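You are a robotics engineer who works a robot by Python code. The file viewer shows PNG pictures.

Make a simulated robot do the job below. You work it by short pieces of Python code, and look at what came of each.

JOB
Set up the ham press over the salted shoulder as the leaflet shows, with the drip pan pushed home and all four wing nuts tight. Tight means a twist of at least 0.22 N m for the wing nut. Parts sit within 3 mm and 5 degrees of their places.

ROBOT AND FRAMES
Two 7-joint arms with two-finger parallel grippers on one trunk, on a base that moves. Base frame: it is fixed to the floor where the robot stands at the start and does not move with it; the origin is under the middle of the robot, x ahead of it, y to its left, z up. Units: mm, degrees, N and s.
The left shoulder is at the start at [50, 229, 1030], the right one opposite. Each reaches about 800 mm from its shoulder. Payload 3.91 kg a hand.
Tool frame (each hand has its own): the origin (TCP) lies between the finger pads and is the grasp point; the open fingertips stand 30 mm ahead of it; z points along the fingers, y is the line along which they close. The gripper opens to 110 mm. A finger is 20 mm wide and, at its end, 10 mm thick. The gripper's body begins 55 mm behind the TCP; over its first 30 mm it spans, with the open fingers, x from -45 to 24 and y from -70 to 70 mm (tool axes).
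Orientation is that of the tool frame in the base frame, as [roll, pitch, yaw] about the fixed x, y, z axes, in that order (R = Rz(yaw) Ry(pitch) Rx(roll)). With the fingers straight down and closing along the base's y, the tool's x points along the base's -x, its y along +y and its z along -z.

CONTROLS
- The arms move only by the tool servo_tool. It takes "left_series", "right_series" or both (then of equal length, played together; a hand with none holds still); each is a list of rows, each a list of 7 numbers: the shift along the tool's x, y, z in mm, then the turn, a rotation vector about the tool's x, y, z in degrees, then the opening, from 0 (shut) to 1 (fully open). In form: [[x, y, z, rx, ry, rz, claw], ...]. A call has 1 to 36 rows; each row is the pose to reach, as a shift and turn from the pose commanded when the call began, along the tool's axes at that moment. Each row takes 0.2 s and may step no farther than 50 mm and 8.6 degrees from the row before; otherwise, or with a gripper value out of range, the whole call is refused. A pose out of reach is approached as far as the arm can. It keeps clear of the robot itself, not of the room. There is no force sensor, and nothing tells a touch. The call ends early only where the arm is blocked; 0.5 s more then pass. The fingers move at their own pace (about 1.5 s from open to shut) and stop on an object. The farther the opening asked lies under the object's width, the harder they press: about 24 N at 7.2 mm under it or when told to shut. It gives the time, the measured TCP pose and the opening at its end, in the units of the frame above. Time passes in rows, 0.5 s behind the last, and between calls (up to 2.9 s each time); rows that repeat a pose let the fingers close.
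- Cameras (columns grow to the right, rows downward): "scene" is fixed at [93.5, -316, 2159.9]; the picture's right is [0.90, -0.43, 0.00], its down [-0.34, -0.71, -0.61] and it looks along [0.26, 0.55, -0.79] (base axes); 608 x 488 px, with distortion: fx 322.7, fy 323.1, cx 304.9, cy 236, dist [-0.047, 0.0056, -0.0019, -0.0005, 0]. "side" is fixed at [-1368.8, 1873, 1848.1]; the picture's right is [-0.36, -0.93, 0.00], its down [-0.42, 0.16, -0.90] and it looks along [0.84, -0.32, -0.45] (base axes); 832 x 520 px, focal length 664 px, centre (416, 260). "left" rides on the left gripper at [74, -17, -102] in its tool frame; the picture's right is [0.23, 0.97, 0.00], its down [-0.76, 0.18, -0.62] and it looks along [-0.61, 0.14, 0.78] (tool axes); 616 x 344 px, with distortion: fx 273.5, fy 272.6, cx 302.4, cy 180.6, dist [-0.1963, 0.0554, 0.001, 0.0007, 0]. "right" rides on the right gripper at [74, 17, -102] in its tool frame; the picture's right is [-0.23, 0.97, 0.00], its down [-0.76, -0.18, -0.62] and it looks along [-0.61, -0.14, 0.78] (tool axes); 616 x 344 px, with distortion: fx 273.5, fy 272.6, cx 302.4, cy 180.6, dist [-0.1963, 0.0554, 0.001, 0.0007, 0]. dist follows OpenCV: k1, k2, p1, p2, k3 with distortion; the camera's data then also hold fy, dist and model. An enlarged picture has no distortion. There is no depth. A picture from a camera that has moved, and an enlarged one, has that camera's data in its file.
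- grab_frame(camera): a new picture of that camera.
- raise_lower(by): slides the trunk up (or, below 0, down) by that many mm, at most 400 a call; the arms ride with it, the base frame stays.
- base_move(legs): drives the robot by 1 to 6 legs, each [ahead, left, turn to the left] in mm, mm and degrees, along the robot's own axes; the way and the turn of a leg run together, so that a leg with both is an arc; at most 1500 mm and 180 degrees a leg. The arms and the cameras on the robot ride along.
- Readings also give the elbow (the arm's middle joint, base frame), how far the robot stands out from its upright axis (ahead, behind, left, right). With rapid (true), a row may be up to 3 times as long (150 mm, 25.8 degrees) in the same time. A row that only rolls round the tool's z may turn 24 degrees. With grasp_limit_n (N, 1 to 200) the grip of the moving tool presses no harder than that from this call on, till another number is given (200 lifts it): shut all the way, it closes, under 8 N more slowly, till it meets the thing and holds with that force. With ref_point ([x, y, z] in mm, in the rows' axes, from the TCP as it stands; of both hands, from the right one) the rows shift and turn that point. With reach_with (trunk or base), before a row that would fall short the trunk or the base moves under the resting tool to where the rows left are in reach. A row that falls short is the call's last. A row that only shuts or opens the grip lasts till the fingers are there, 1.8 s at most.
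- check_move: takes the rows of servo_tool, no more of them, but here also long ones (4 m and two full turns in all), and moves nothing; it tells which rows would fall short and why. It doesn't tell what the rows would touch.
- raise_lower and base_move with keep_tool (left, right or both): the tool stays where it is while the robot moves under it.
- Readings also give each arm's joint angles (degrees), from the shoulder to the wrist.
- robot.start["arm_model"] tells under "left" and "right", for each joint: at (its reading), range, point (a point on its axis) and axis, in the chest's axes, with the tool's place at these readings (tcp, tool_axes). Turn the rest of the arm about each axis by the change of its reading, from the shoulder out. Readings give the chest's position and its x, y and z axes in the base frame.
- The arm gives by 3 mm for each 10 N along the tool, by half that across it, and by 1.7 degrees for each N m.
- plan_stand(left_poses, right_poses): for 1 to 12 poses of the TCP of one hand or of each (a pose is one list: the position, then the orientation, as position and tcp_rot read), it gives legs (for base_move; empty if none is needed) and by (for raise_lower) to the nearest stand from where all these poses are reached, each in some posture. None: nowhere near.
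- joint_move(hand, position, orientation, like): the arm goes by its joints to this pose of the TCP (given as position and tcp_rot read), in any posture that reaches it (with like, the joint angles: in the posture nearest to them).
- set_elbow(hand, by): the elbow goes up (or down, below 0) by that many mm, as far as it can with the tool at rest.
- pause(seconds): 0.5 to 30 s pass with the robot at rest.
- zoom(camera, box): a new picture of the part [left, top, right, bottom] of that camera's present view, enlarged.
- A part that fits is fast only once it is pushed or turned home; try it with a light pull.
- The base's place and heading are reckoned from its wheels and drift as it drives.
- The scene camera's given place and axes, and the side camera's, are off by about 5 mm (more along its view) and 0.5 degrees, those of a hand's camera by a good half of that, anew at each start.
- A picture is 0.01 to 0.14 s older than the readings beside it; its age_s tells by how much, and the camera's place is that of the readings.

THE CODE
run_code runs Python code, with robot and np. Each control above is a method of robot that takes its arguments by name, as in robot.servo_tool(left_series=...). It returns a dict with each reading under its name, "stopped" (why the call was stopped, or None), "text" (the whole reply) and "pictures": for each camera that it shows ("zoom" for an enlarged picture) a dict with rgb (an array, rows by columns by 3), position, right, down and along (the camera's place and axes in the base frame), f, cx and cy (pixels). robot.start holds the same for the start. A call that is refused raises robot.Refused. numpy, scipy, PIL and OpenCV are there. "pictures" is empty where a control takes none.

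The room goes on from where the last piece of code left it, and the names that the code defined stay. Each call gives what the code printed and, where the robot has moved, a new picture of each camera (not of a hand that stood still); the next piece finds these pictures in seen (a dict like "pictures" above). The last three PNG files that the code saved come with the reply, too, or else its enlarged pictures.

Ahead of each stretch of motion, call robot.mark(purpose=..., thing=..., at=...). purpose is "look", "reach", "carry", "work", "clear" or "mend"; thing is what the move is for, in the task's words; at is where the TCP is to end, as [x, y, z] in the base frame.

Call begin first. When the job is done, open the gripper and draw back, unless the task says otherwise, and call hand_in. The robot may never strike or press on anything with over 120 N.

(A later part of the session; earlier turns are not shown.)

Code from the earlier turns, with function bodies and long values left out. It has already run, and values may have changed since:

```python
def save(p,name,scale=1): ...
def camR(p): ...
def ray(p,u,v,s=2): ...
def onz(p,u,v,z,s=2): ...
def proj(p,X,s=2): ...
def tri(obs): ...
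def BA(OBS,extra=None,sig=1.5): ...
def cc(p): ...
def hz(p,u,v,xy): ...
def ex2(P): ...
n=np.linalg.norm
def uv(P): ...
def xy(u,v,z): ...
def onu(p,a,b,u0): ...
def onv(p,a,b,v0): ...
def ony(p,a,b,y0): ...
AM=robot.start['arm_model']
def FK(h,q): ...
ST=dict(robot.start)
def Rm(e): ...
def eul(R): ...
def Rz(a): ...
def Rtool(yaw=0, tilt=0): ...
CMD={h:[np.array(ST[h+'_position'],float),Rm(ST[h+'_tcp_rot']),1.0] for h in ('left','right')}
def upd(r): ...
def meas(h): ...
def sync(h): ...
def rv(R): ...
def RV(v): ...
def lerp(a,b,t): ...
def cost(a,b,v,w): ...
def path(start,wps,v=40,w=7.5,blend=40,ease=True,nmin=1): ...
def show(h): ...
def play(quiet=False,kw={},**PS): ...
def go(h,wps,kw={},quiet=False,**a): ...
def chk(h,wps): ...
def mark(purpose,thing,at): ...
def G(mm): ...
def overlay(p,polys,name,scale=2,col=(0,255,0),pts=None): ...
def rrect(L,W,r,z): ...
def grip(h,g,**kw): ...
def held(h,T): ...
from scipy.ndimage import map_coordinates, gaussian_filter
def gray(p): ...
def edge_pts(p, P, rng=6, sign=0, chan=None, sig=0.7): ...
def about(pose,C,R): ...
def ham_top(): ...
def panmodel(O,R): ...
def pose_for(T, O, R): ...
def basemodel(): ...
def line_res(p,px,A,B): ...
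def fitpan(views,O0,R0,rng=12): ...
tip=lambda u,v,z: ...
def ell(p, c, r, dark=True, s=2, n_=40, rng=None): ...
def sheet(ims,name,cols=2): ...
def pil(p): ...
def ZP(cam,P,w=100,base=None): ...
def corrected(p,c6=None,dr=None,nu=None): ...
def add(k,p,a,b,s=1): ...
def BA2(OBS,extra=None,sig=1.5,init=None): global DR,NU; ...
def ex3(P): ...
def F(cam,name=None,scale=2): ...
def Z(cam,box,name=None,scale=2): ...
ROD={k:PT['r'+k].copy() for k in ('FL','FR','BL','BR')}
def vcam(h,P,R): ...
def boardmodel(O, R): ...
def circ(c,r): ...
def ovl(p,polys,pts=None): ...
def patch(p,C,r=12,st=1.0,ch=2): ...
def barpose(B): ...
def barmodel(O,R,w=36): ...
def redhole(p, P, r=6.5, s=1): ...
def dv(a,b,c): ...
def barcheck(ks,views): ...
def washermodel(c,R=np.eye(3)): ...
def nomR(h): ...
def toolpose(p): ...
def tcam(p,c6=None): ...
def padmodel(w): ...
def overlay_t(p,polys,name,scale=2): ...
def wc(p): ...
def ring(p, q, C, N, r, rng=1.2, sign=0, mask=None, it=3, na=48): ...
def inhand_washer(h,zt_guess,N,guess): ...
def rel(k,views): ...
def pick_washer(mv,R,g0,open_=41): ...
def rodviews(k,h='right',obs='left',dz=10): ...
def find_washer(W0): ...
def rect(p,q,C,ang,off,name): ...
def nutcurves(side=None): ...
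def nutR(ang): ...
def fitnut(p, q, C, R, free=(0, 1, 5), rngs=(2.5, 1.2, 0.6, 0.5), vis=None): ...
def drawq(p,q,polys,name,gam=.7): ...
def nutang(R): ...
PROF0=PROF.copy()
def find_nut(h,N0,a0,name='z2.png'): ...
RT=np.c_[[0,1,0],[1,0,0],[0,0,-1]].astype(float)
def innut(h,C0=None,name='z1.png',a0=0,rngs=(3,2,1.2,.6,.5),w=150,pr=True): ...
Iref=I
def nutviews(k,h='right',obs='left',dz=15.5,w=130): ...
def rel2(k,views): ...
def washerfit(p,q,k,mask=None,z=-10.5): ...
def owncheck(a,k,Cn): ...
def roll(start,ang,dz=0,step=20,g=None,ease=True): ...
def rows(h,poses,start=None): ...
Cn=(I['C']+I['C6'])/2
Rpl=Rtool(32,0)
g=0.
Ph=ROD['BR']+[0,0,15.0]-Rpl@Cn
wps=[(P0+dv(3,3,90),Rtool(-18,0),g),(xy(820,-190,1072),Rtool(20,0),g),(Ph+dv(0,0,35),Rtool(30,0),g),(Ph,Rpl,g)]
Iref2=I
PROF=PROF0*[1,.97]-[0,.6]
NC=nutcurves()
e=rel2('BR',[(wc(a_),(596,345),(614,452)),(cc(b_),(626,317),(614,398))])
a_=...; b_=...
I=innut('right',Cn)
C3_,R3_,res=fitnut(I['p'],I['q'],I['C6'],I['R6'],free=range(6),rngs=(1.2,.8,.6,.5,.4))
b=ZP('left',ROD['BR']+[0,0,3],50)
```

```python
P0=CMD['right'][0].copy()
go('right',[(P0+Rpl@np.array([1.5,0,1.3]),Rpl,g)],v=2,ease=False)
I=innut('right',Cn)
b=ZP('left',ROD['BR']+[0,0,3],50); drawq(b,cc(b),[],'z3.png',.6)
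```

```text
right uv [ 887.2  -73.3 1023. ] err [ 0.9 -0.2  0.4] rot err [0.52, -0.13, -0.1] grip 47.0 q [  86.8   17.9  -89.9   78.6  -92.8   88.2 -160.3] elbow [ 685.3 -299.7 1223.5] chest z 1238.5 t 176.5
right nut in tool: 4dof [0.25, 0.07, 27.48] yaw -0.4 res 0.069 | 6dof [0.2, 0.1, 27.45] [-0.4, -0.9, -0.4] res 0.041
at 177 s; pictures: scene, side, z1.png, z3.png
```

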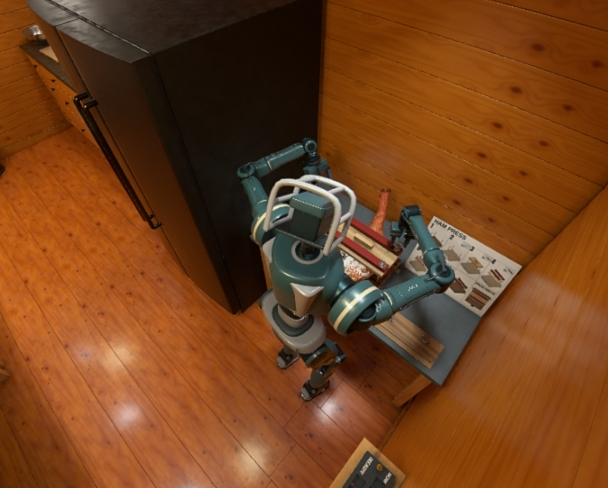

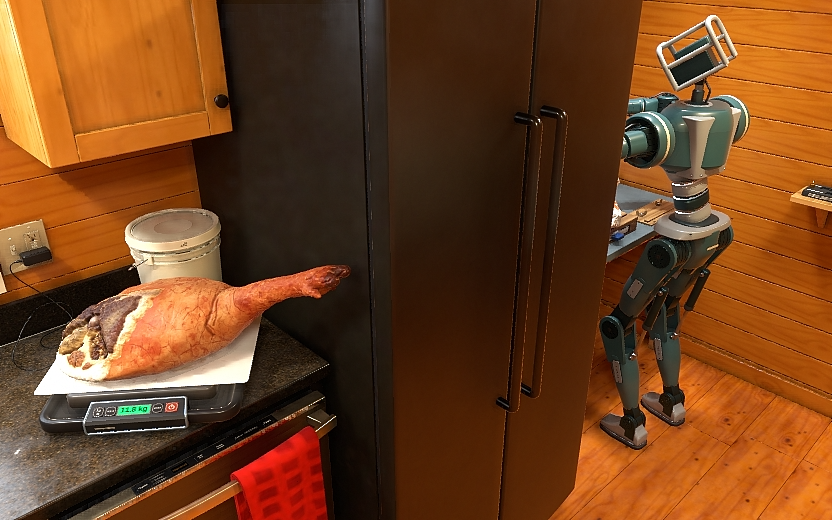

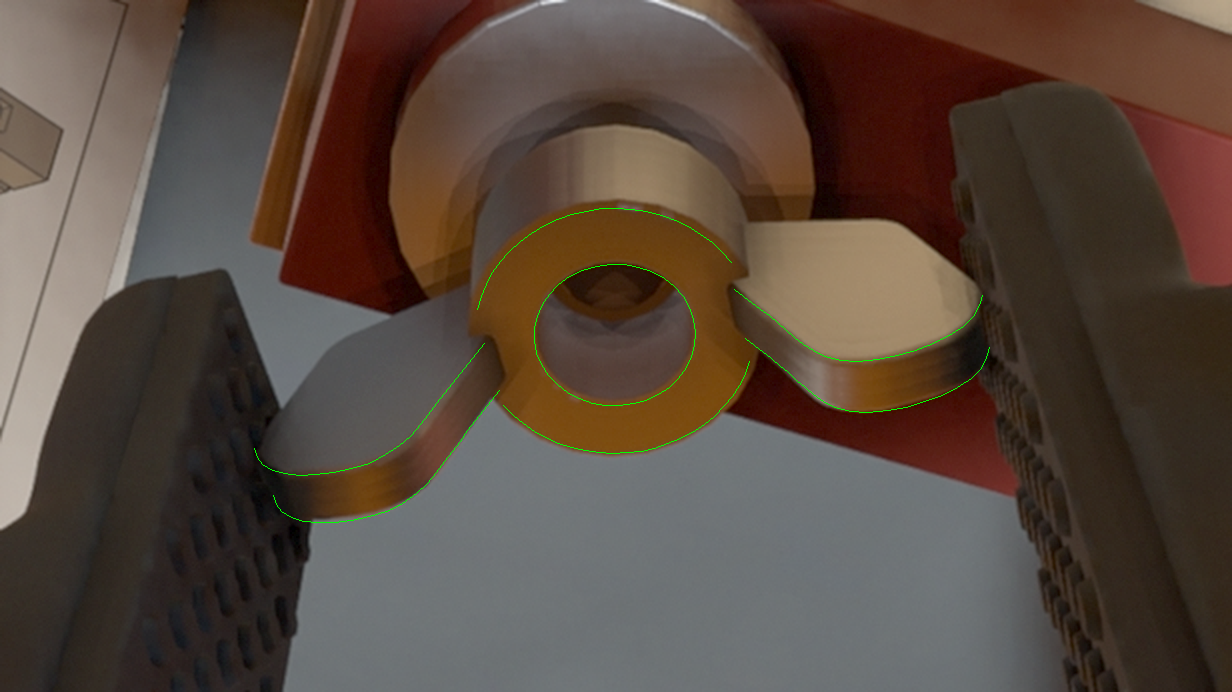

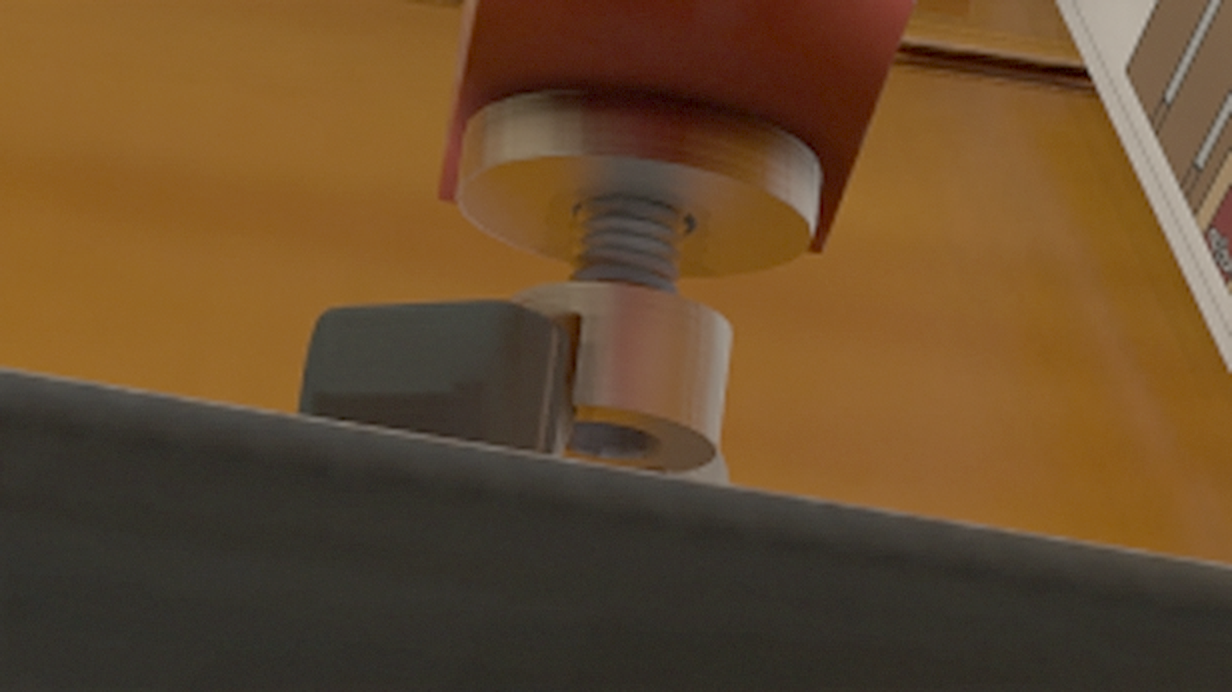

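```python
mark('work','second wing nut',CMD['right'][0])
b0=b
st=[CMD['right'][0]+[0,0,-1.5],Rpl,0.]
play(right=[st]+roll(st,315,-1.0,step=20))
I=innut('right',Cn)
b=ZP('left',ROD['BR']+[0,0,3],50); drawq(b,cc(b),[],'z3.png',.6)
```

```text
right uv [ 887.5  -72.7 1021.5] err [1.2 0.4 1.4] rot err [-0.04, -0.41, 0.2] grip 47.0 q [ 84.4  17.5 -85.7  78.4 -96.1  91.4 154.3] elbow [ 684.  -292.6 1202.4] chest z 1232.9 t 180.5
right nut in tool: 4dof [0.36, 0.19, 27.1] yaw -0.8 res 0.110 | 6dof [0.35, 0.07, 26.99] [3.2, -0.3, 1.2] res 0.083
at 180 s; pictures: scene, right, side, z1.png, z3.png
```

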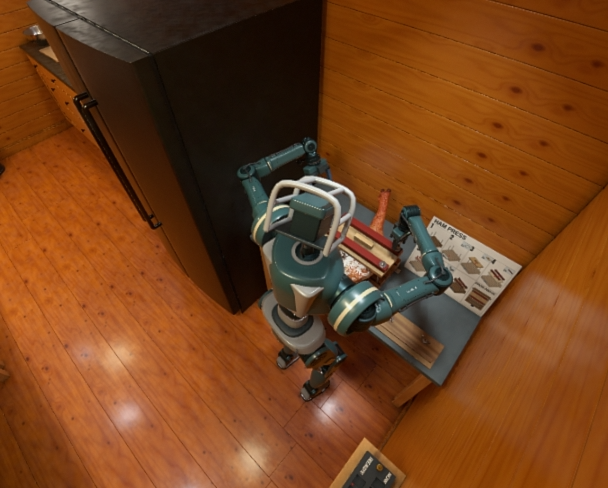

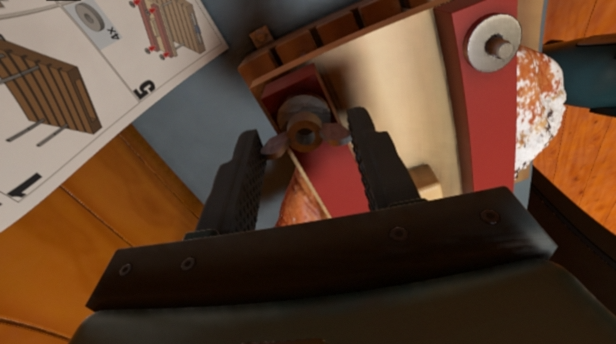

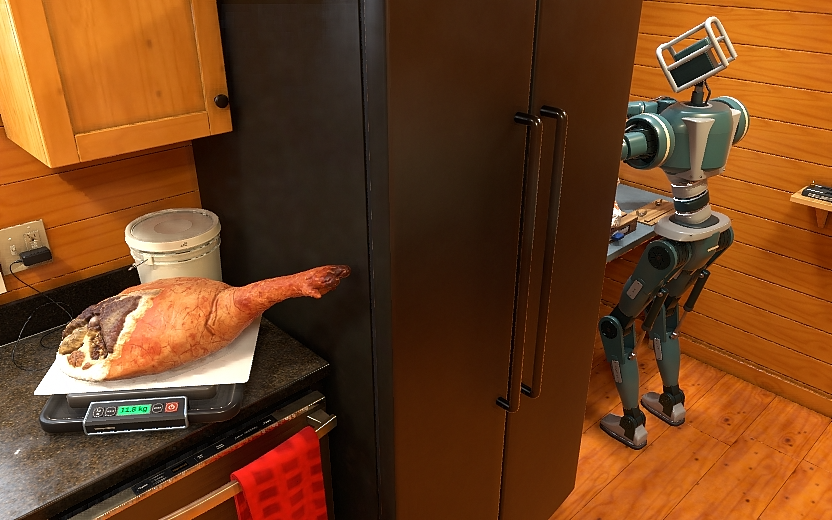

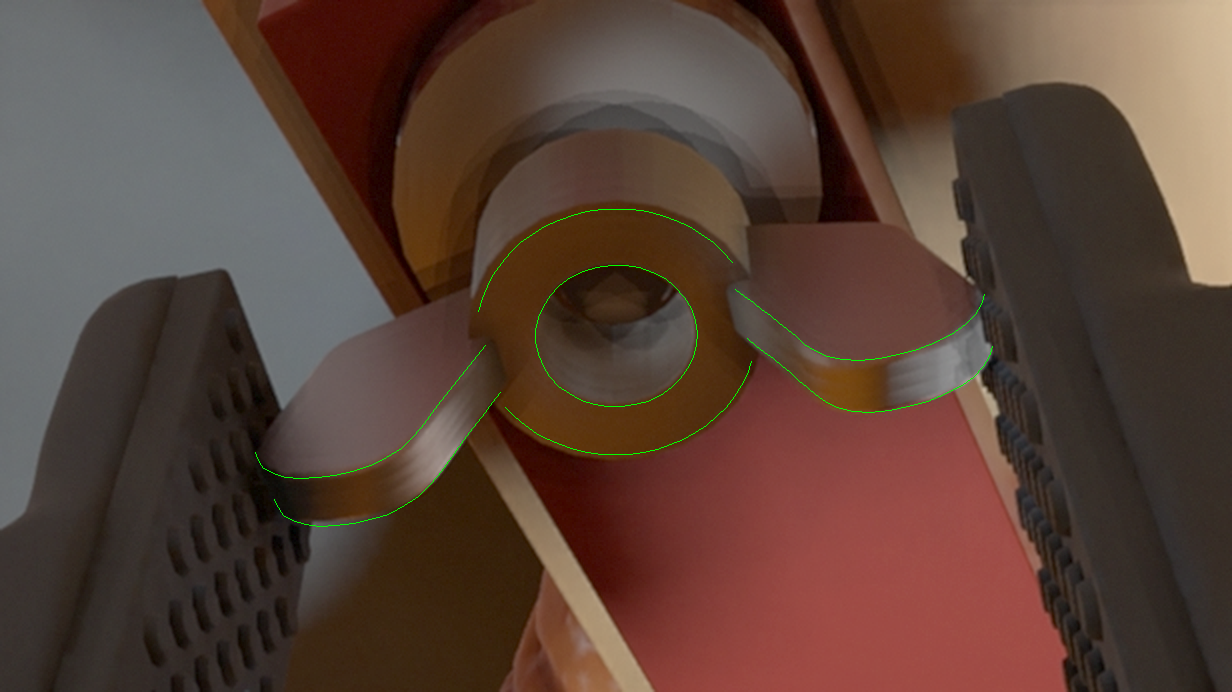

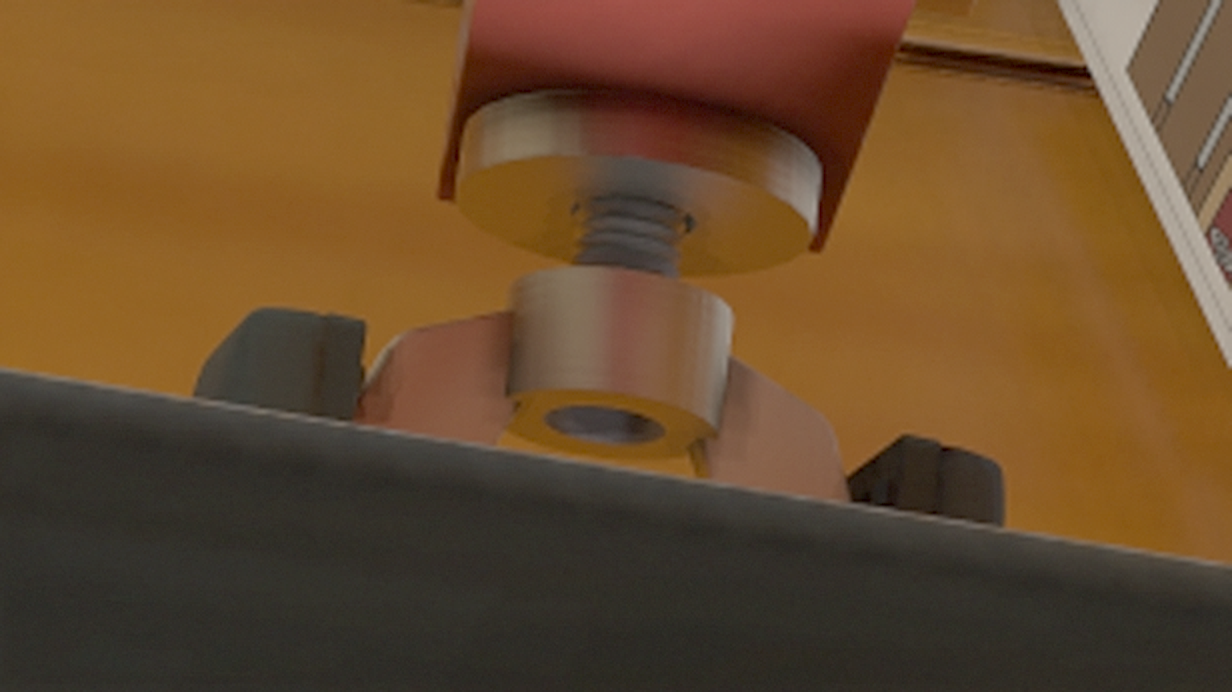

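```python
def chestT():
    print([k for k in ST.keys() if 'chest' in k])
chestT()
print({k:ST[k] for k in ST if 'chest' in k})
print(AM['left']['range'],AM['right']['range'])
print(ST['left_joint angles'],uv(ST['left_elbow']))
b=F('left'); p=ZP('left',ROD['FL']+[0,0,12],110,b); q=cc(p); C,R,res=fitnut(p,q,ROD['FL']+[0,0,9.8],nutR(10),rngs=(1.5,1,.6,.5)); print(uv(C-ROD['FL']),nutang(R),res); drawq(p,q,[C+c@R.T for c in NC],'z1.png')
PhL=ROD['FL']+[0,0,9.8+27+30]
wpsL=[(xy(830,310,1095),Rtool(-30,12),G(80)),(PhL+dv(5,12,25),Rtool(60,0),G(60)),(PhL,Rtool(100,0),G(60))]
r=chk('left',wpsL+[(PhL-[0,0,30],Rtool(y_,0),G(60)) for y_ in [100,20,-60,-140,-150,-160,-170,-180,-190,-200,-210,-220]])
```

```text
['chest position', 'chest axes']
{'chest position': [335.8, 201.3, 1232.9], 'chest axes': [[0.9748, 0.2232, 0.0005], [-0.2232, 0.9748, -0.0001], [-0.0005, 0.0, 1.0]]}
[[-66.0, 170.0], [-23.0, 147.0], [-147.0, 147.0], [2.0, 144.0], [-164.0, 164.0], [-115.0, 115.0], [-172.0, 172.0]] [[-66.0, 170.0], [-23.0, 147.0], [-147.0, 147.0], [2.0, 144.0], [-164.0, 164.0], [-115.0, 115.0], [-172.0, 172.0]]
[66.6, 76.7, -54.7, 94.5, 109.2, -93.4, -66.8] [ 598.7  560.  1207.8]
[ 0.1 -0.2  9.8] 10.97721845187855 0.06534599599732005
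every row is in reach
at 180 s; pictures: scene, side, z1.png
```

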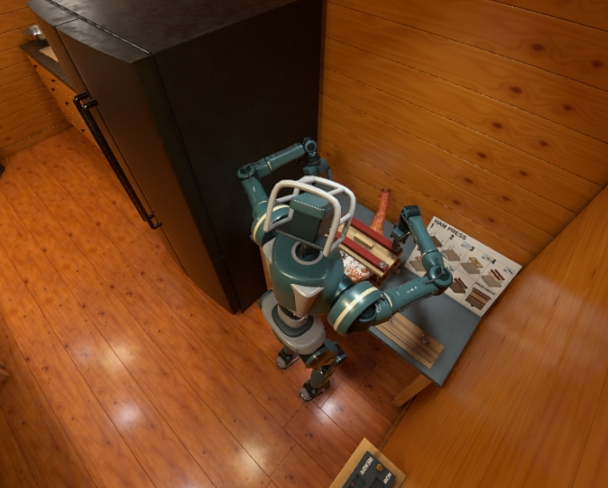

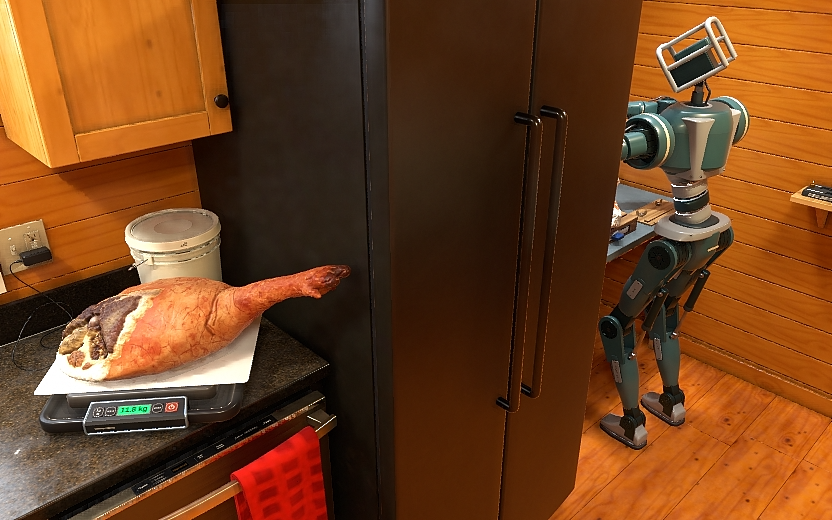

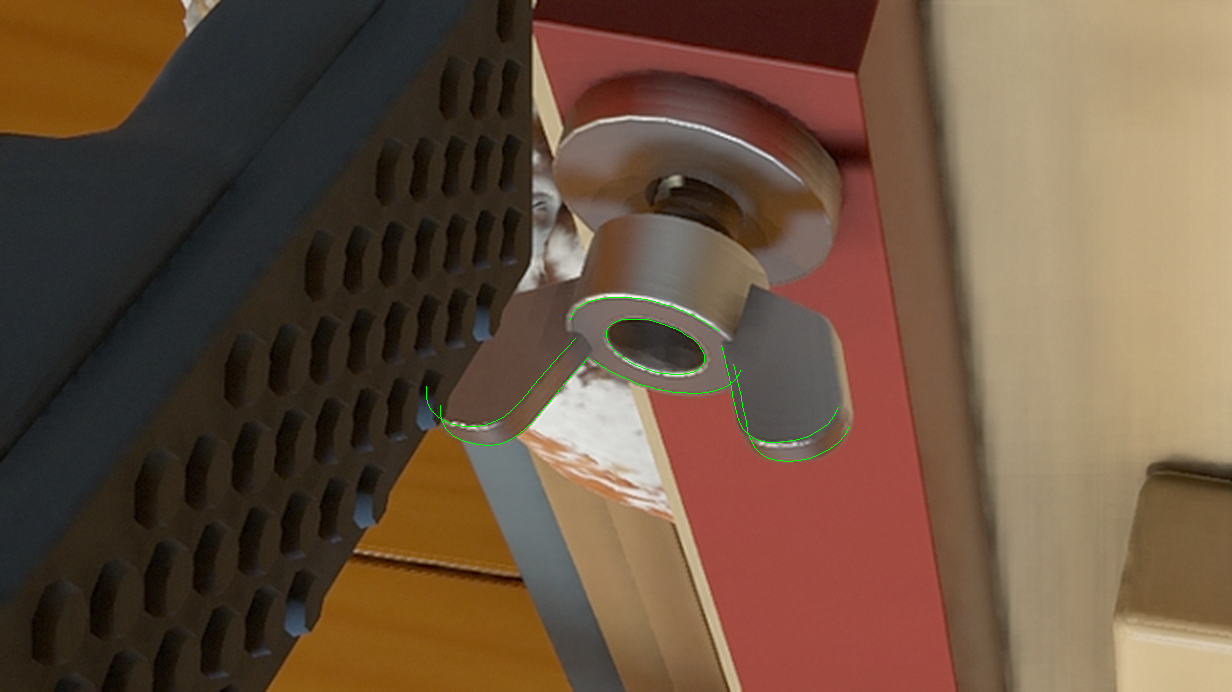

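```python
GO=G(58)
RL=Rtool(11-90,0); PL=ROD['FL']+[0,0,9.8+26]
wpsL=[(PL+dv(4,6,55),RL,G(62)),(PL+[0,0,30],RL,G(62)),(PL,RL,G(62))]
psL=path(CMD['left'],wpsL,v=32,w=6,blend=25); print(len(psL))
mark('reach','first wing nut',PL)
grip('right',GO)
st=[CMD['right'][0]+[0,0,1.0],CMD['right'][1],GO]
psR=roll(st,-180,0,step=22)
play(left=psL,right=psR)
IL=innut('left',[0,0,26],'z1.png'); IR=innut('right',[0,0,26.5],'z2.png')
```

```text
9
right uv [ 887.3  -72.  1018.9] err [ 1.   1.1 -1.2] rot err [0.13, -0.18, -0.1] grip 57.8 q [ 84.1  17.8 -85.7  78.7 -96.1  91.1 154.6] elbow [ 683.1 -294.8 1201.6] chest z 1232.8 t 181.1
left uv [ 771.1  213.3 1020.8] err [-0.8 -0.2  1.1] rot err [-0.16, 0.25, 0.1] grip 62.8 q [ 66.2  56.4 -67.9 127.   80.9 -99.2  -2.5] elbow [ 683.5  495.5 1163.6] chest z 1234.1 t 183.3
right uv [ 887.2  -73.8 1020.8] err [ 0.9 -0.7 -0.3] rot err [-0.18, -0.13, 0.0] grip 57.8 q [ 86.4  17.9 -89.   78.7 -93.5  89.4 -25.4] elbow [ 687.3 -297.4 1213.6] chest z 1234.1 t 183.3
left nut in tool: 4dof [0.14, 2.0, 26.33] yaw 1.0 res 0.077 | 6dof [0.3, 1.84, 25.73] [0.4, -1.5, 1.3] res 0.070
right nut in tool: 4dof [0.36, 0.44, 28.17] yaw 5.2 res 0.053 | 6dof [0.68, 0.54, 28.82] [-1.2, 4.0, 3.9] res 0.060
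at 183 s; pictures: scene, right, left, side, z1.png, z2.png
```

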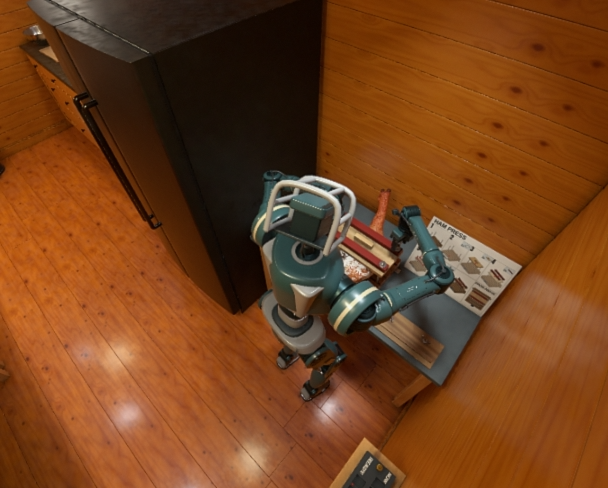

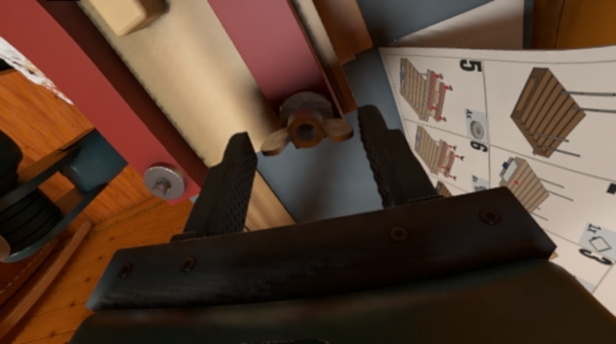

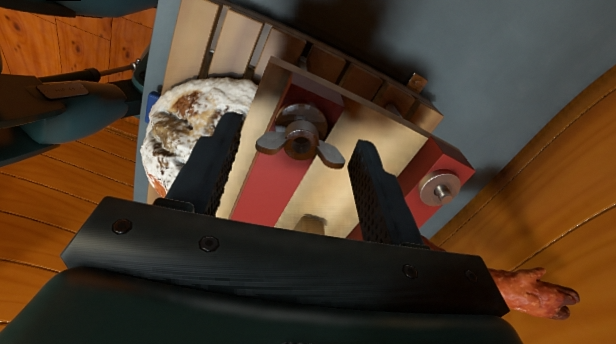

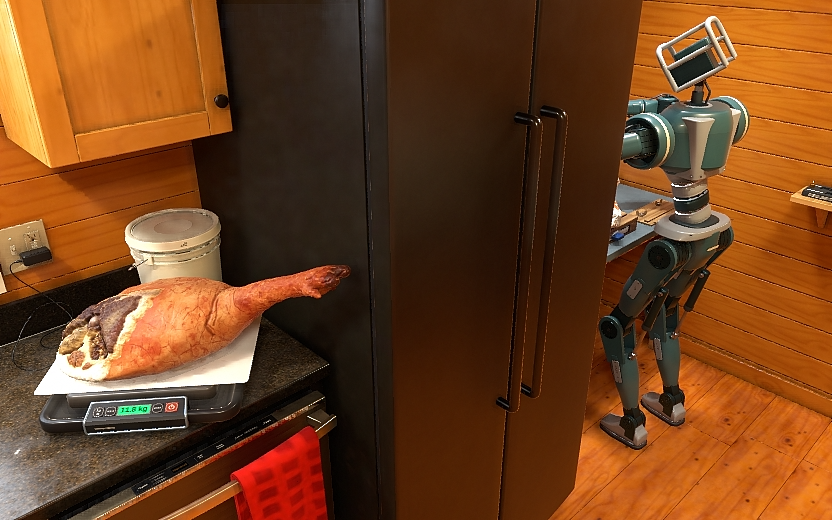

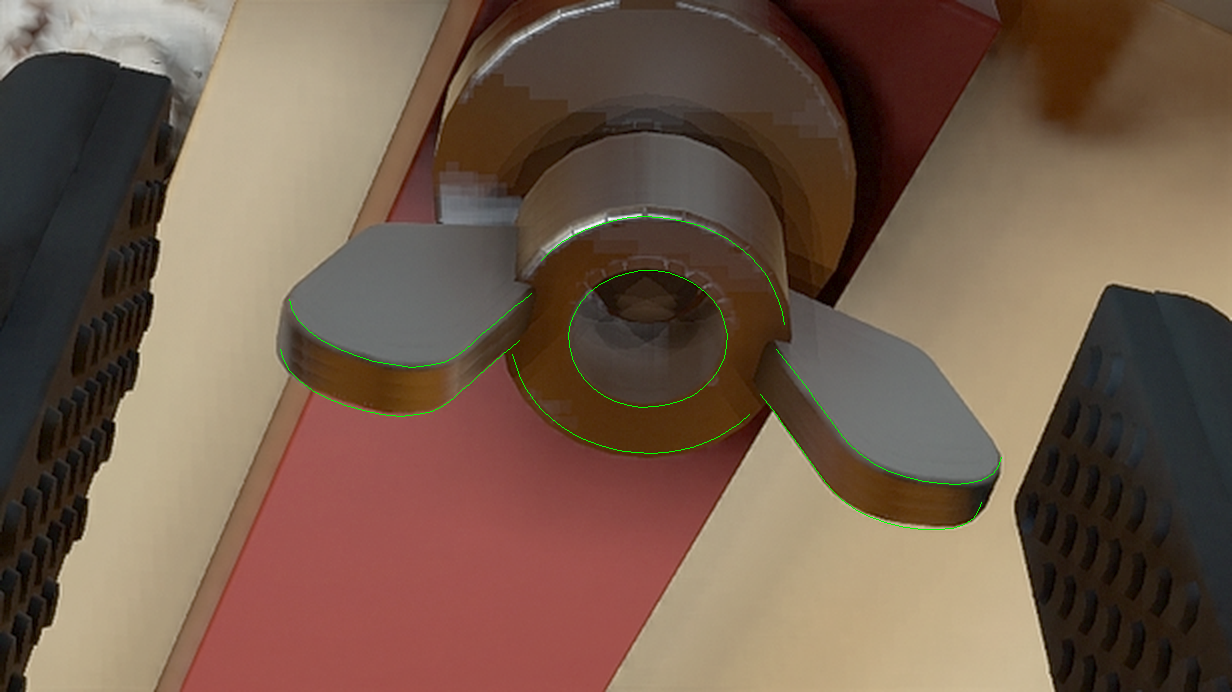

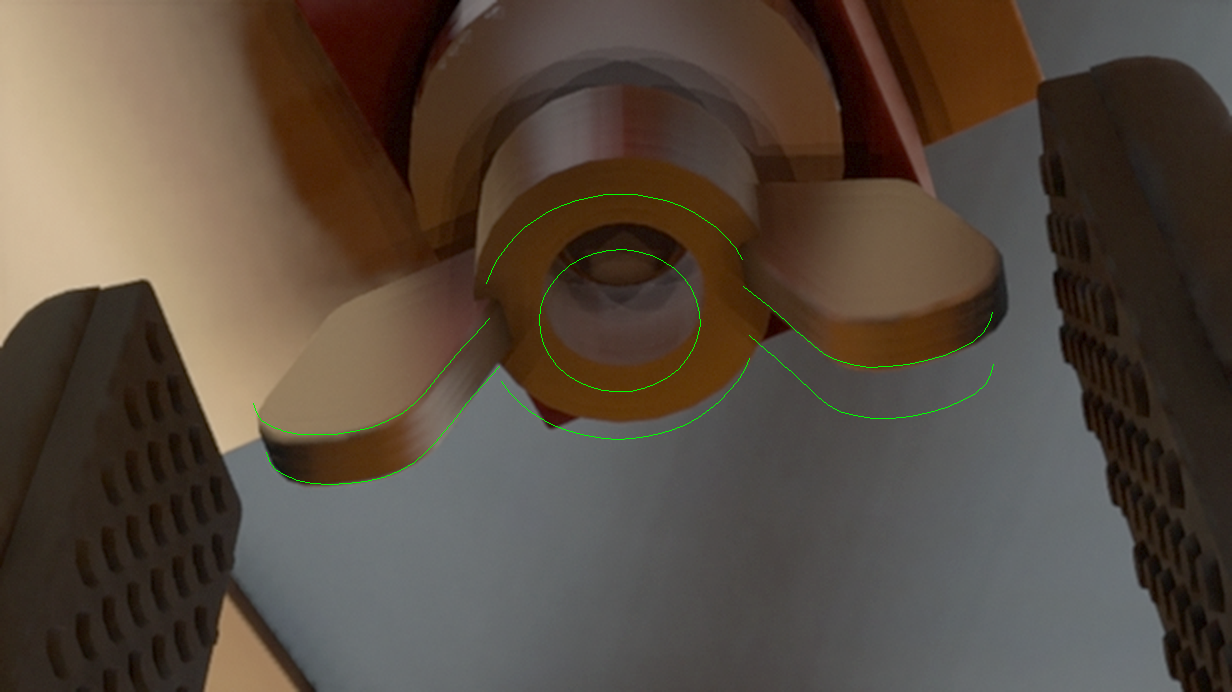

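```python
MP=np.concatenate(NC); 
def gradmaps(p,s=1.2):
    a=np.sqrt(np.array(p['rgb']).astype(float)); G_=[np.gradient(gaussian_filter(a[...,k],s)) for k in range(3)]
    return np.array([g[1] for g in G_]),np.array([g[0] for g in G_])
def score(GM,q,C,R,shifts=None):
    X=[proj(q,C+c@R.T,1) for c in NC]; T=np.concatenate([np.gradient(x,axis=0) for x in X]); X=np.concatenate(X); T/=n(T,axis=1)[:,None]+1e-9
    S=np.zeros((1,2)) if shifts is None else shifts
    xi=np.clip(np.round(X[None,:,0]+S[:,None,0]-.5).astype(int),0,GM[0].shape[2]-1); yi=np.clip(np.round(X[None,:,1]+S[:,None,1]-.5).astype(int),0,GM[0].shape[1]-1)
    d=np.sqrt(((GM[0][:,yi,xi]*-T[:,1]+GM[1][:,yi,xi]*T[:,0])**2).sum(0))
    return np.minimum(d,.45).mean(1)
def innut(h,C0=None,name='z1.png',a0=0,w=150,pr=True,ar=12,p=None):
    C0=np.array([0,0,27.]) if C0 is None else np.array(C0,float)
    if p is None:
        b=F(h); q=tcam(b); c=proj(q,C0-[0,0,2],1); p=Z(h,[c[0]-w/2,c[1]-w*.28,c[0]+w/2,c[1]+w*.28])
    q=tcam(p); GM=gradmaps(p,1.6); S=np.array([[a,b] for a in range(-42,43,2) for b in range(-42,43,2)],float); best=(-1,)
    for a in np.arange(a0-ar,a0+ar+.1,1.5):
        sc=score(GM,q,C0,RV([0,0,a])@RT,S); k=np.argmax(sc)
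        if sc[k]>best[0]: best=(sc[k],a,S[k])
    x=proj(q,C0,1)+best[2]; C=onz(q,x[0],x[1],C0[2],1); R=RV([0,0,best[1]])@RT
    C,R,res=fitnut(p,q,C,R,free=(0,1,5),rngs=(.8,.5))
    C2,R2,res2=fitnut(p,q,C,R,free=(0,1,2,5),rngs=(.8,.6,.5))
    C3,R3,res3=fitnut(p,q,C2,R2,free=range(6),rngs=(.7,.5,.4))
    im=drawq(p,q,[C2+c@R2.T for c in NC],name)
    if pr: print(h,'nut: 3dof',np.round(C,1).tolist(),'4dof',np.round(C2,1).tolist(),'yaw %.1f'%rv(R2@RT.T)[2],'res %.3f'%res2,'| 6dof',np.round(C3,1).tolist(),np.round(rv(R3@RT.T),1).tolist(),'sc %.2f'%best[0])
    return dict(p=p,q=q,C=C2,R=R2,yaw=rv(R2@RT.T)[2],C6=C3,R6=R3,res=res2,C3=C,im=im,sc=best[0])
IL=innut('left',[0,0,26],'z1.png'); IR=innut('right',[0,0,26.5],'z2.png')
```

```text
left nut: 3dof [0.3, 1.9, 26.0] 4dof [0.1, 2.0, 26.3] yaw 1.0 res 0.089 | 6dof [0.3, 1.8, 25.8] [0.4, -1.5, 1.2] sc 0.39
right nut: 3dof [3.0, 1.3, 26.5] 4dof [3.5, 1.3, 25.5] yaw -0.8 res 0.106 | 6dof [3.6, 1.4, 25.3] [-0.6, -0.9, -1.3] sc 0.32
at 183 s; pictures: z1.png, z2.png
```

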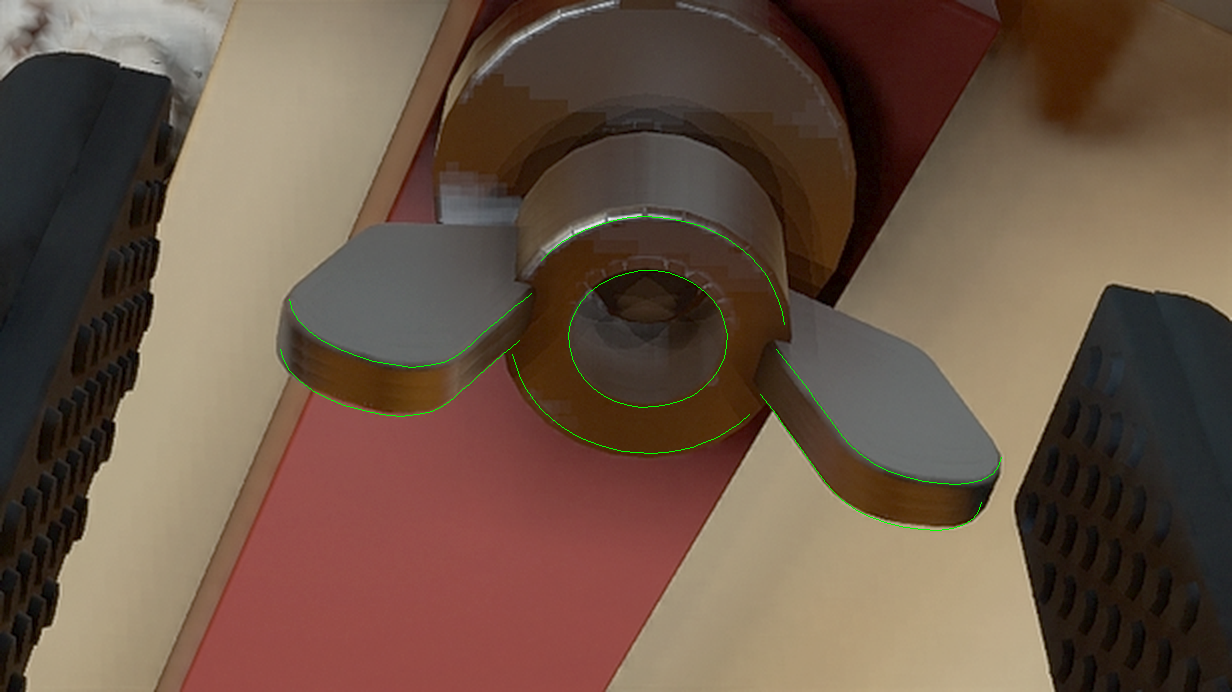

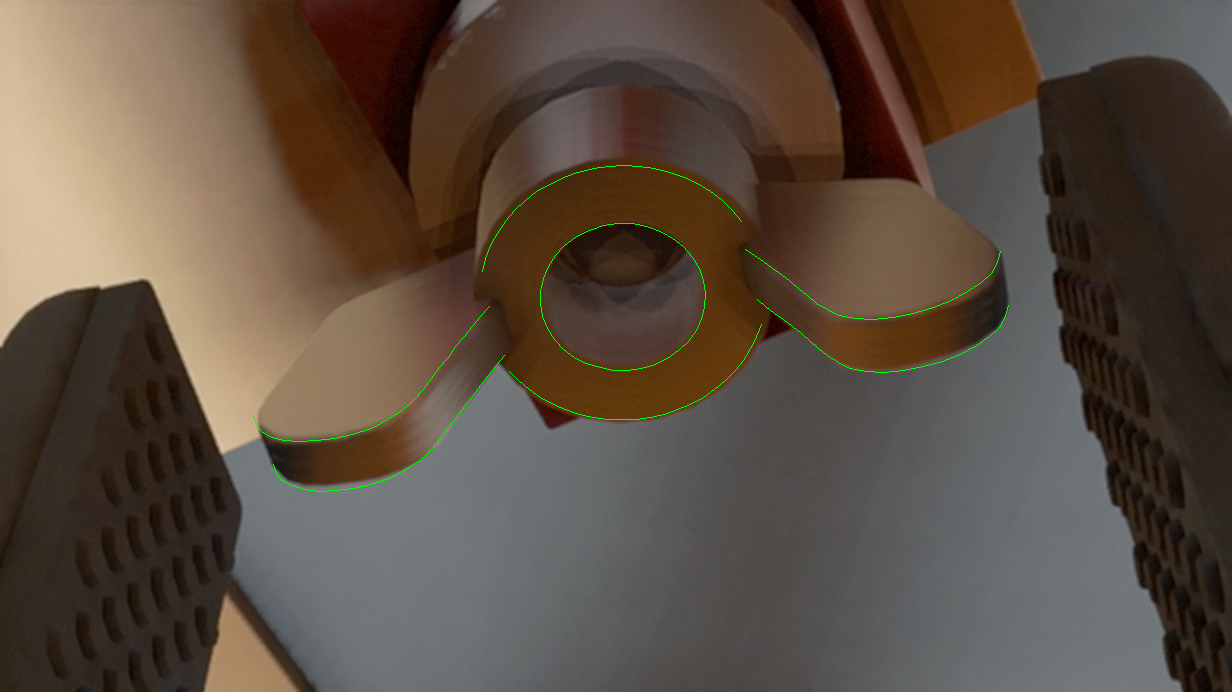

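```python
ZT=26.5
def centred(h,I,gain=1.0):
    C=(I['C']+I['C6']+I['C3'])/3; P,R,g=CMD[h]; c=np.array([C[0],C[1],np.clip(C[2]-ZT,-2,2)*.5])*gain
    return [P+R@c,R@RV([0,0,I['yaw'] if abs(I['yaw'])>1.5 else 0]),g]
def rolln(start,ang,dz,N,g=None):
    P,R,g0=start; g=g0 if g is None else g
    return [[P+np.array([0,0,dz*x]),R@RV([0,0,ang*x]),g] for x in np.arange(1,N+1)/N]
def fwd(h,I,ang,N=8):
    s=centred(h,I); c=[s[0],s[1],0.]; f=rolln(c,ang,-1.5*ang/360,N)
    return [s,c]+f
mark('work','first and second wing nuts',CMD['right'][0])
TURN={'FL':300.,'BR':315.,'BL':0.,'FR':0.}
pl=fwd('left',IL,150); pr=fwd('right',IR,180)
play(left=pl+[pl[-1],pl[-1][:2]+[GO]],right=pr+[pr[-1],pr[-1][:2]+[GO]])
TURN['FL']+=150; TURN['BR']+=180
IL=innut('left',[0,0,26.5],'z1.png'); IR=innut('right',[0,0,26.5],'z2.png')
```

```text
left uv [ 773.3  214.  1020.9] err [-0.5 -0.   1.6] rot err [0.09, -0.05, 0.2] grip 58.2 q [  71.8   57.7  -73.8  126.9   82.6  -96.2 -152.2] elbow [ 684.9  499.2 1179.5] chest z 1232.4 t 186.7
right uv [ 888.2  -69.1 1020.4] err [-0.2  1.  -0.3] rot err [-0.28, -0.14, -0.3] grip 57.8 q [ 84.9  17.  -86.3  78.  -95.5  91.3 155. ] elbow [ 684.2 -290.  1209.7] chest z 1232.4 t 186.7
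left nut: 3dof [1.8, 1.3, 26.5] 4dof [2.0, 1.3, 26.1] yaw 1.2 res 0.084 | 6dof [2.2, 1.1, 25.7] [1.6, -0.6, 2.0] sc 0.42
right nut: 3dof [2.4, -0.4, 26.5] 4dof [2.8, -0.3, 25.8] yaw -1.3 res 0.110 | 6dof [2.7, -0.4, 25.9] [0.9, -0.4, -0.8] sc 0.31
at 187 s; pictures: scene, right, left, side, z1.png, z2.png
```

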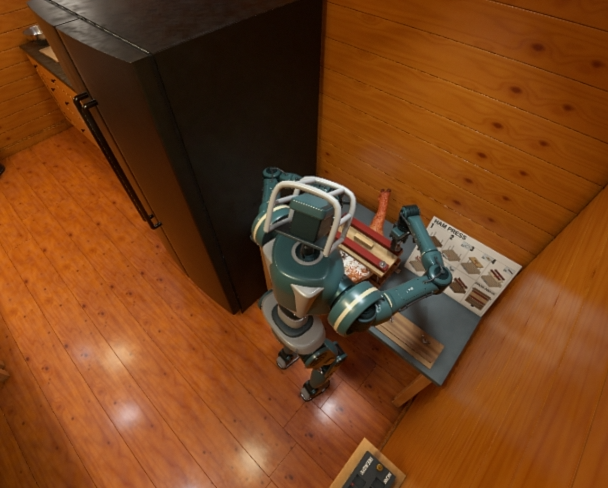

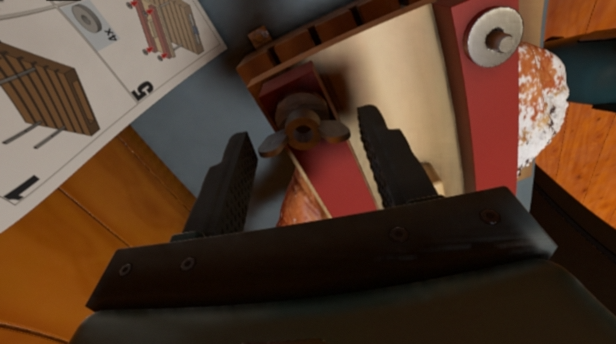

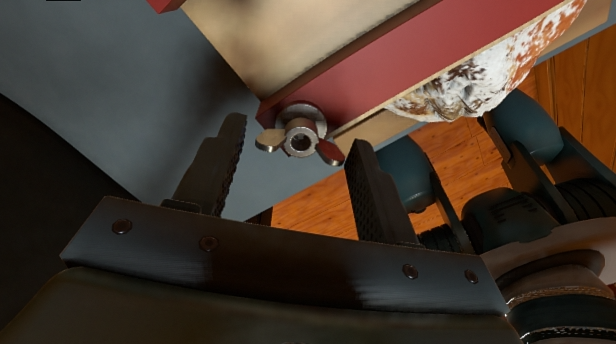

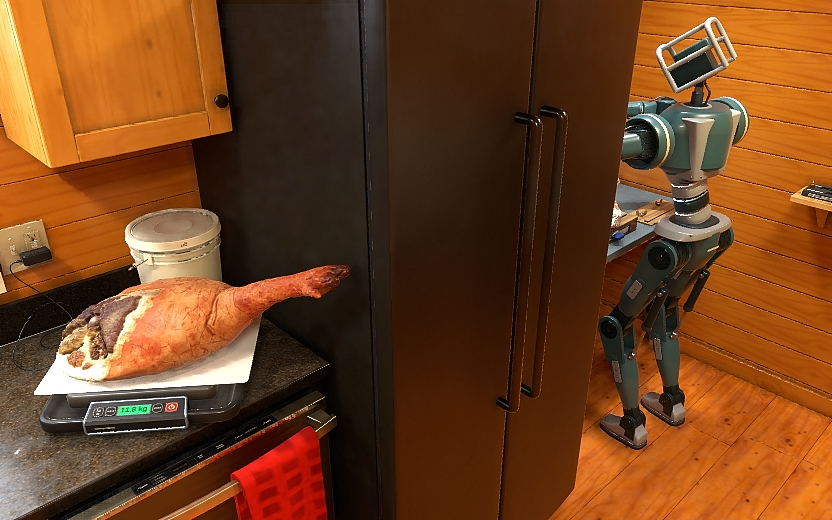

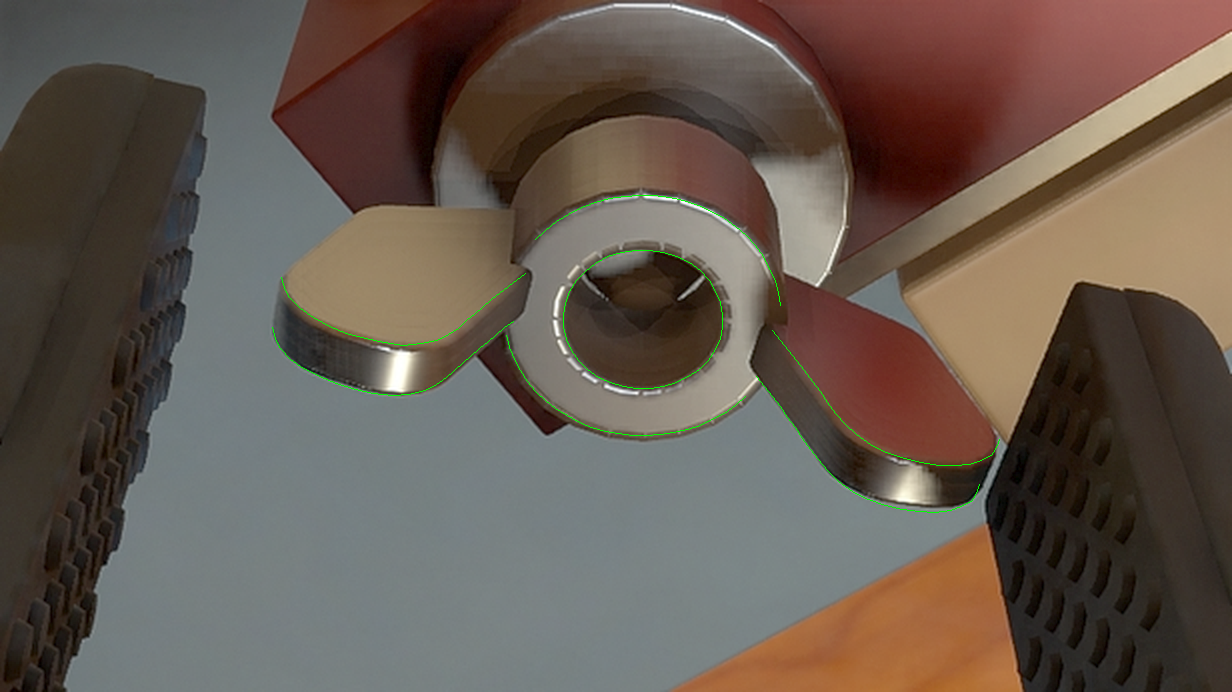

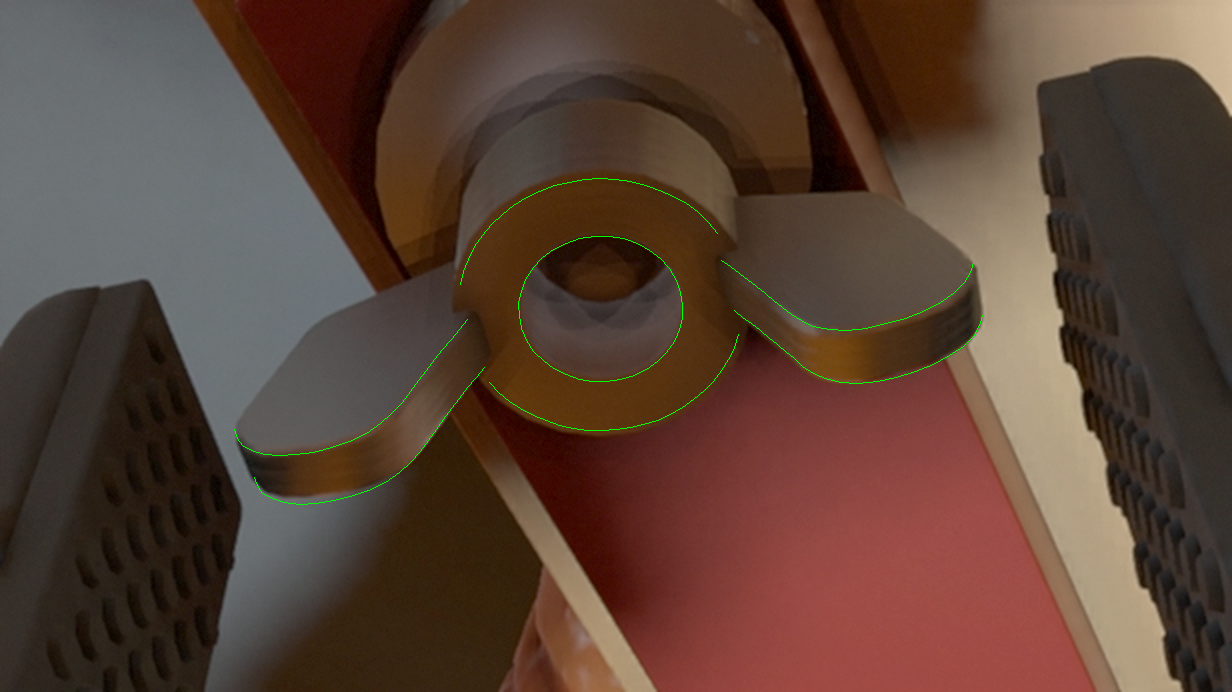

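```python
AX={'right':np.array([1.4,0.0]),'left':np.array([1.0,0.5])}
def corr(h,I,dead=0.7):
    C=(I['C']+I['C6']+I['C3'])/3; P,R,g=CMD[h]; c=np.r_[C[:2]-AX[h],np.clip(C[2]-ZT,-2,2)*.5]
    return R@c
def rollm(start,ang,dP,N,g=None):
    P,R,g0=start; g=g0 if g is None else g
    return [[P+np.array(dP)*x,R@RV([0,0,ang*x]),g] for x in np.arange(1,N+1)/N]
def look2(hs=('left','right'),pr=True):
    o={h:innut(h,[AX[h][0],AX[h][1],ZT],None,pr=False) for h in hs}
    if pr: print(' | '.join('%s C %s yaw %.1f sc %.2f'%(h,np.round((o[h]['C']+o[h]['C6']+o[h]['C3'])/3,1).tolist(),o[h]['yaw'],o[h]['sc']) for h in hs),'t',ST['clock'],'j7',[ST[h+'_joint angles'][6] for h in hs])
    for i,h in enumerate(hs): o[h]['im'].save('z%d.png'%(i+1))
    return o
def cycle(II,KK,ang=180,back=True):
    PS={}; cs={h:corr(h,II[h]) for h in KK}; need=any(n(cs[h][:2])>1.0 or abs(II[h]['yaw'])>3 for h in KK)
    for h in KK:
        P,R,g=CMD[h]; ps=[]
        if need: P=P+cs[h]; R=R@RV([0,0,II[h]['yaw'] if abs(II[h]['yaw'])>2 else 0]); ps.append([P,R,g]); cs[h]=cs[h]*0
        a=ang[h] if isinstance(ang,dict) else ang
        ps.append([P,R,0.]); ps+=rollm(ps[-1],a,[0,0,-1.5*a/360],8); ps.append(ps[-1]); ps.append(ps[-1][:2]+[GO])
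        if back: ps+=rollm(ps[-1],-180,cs[h]*.7,8)
        PS[h]=ps; TURN[KK[h]]+=a
    return play(quiet=True,**PS)
def okay(II): return all(I['sc']>.25 and abs(I['yaw'])<9 and n(I['C'][:2]-AX[h])<4 and abs(I['C'][2]-ZT)<4 for h,I in II.items())
KK={'left':'FL','right':'BR'}
play(quiet=True,left=rollm(CMD['left'],-180,corr('left',IL),8),right=rollm(CMD['right'],-180,corr('right',IR),8))
II=look2()
for i in range(3):
    if not okay(II): print('check'); break
    r=cycle(II,KK)
    II=look2()
    if r['stopped']: break
print(TURN); show('left'); show('right')
```

```text
left C [2.5, 0.2, 27.4] yaw -0.2 sc 0.36 | right C [1.2, -0.8, 26.2] yaw -0.7 sc 0.37 t 189.0 j7 [27.3, -25.7]
left C [0.3, 0.3, 26.1] yaw -0.6 sc 0.38 | right C [0.8, 0.3, 25.8] yaw -0.7 sc 0.37 t 194.5 j7 [27.2, -25.3]
left C [1.5, 0.5, 26.8] yaw 0.1 sc 0.37 | right C [1.7, 0.4, 26.7] yaw -0.1 sc 0.36 t 199.4 j7 [27.7, -25.5]
left C [0.7, -0.4, 26.4] yaw 0.4 sc 0.37 | right C [2.1, 0.2, 26.0] yaw 0.2 sc 0.34 t 204.3 j7 [27.1, -25.9]
{'FL': 990.0, 'BR': 1035.0, 'BL': 0.0, 'FR': 0.0}
left uv [ 773.3  211.9 1019. ] err [ 0.7 -1.6  2.2] rot err [-0.09, 0.05, 0.2] grip 58.2 q [ 64.3  56.1 -66.4 126.7  79.9 -99.8  27.1] elbow [ 680.4  494.4 1159.5] chest z 1236.5 t 204.3
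right uv [ 887.9  -72.9 1017.3] err [-0.1 -1.2 -1.7] rot err [-0.2, -0.03, 0.4] grip 57.8 q [ 85.9  17.6 -89.1  78.2 -93.8  89.  -25.9] elbow [ 683.1 -293.5 1214.9] chest z 1236.5 t 204.3
at 204 s; pictures: scene, right, left, side, z1.png, z2.png
```

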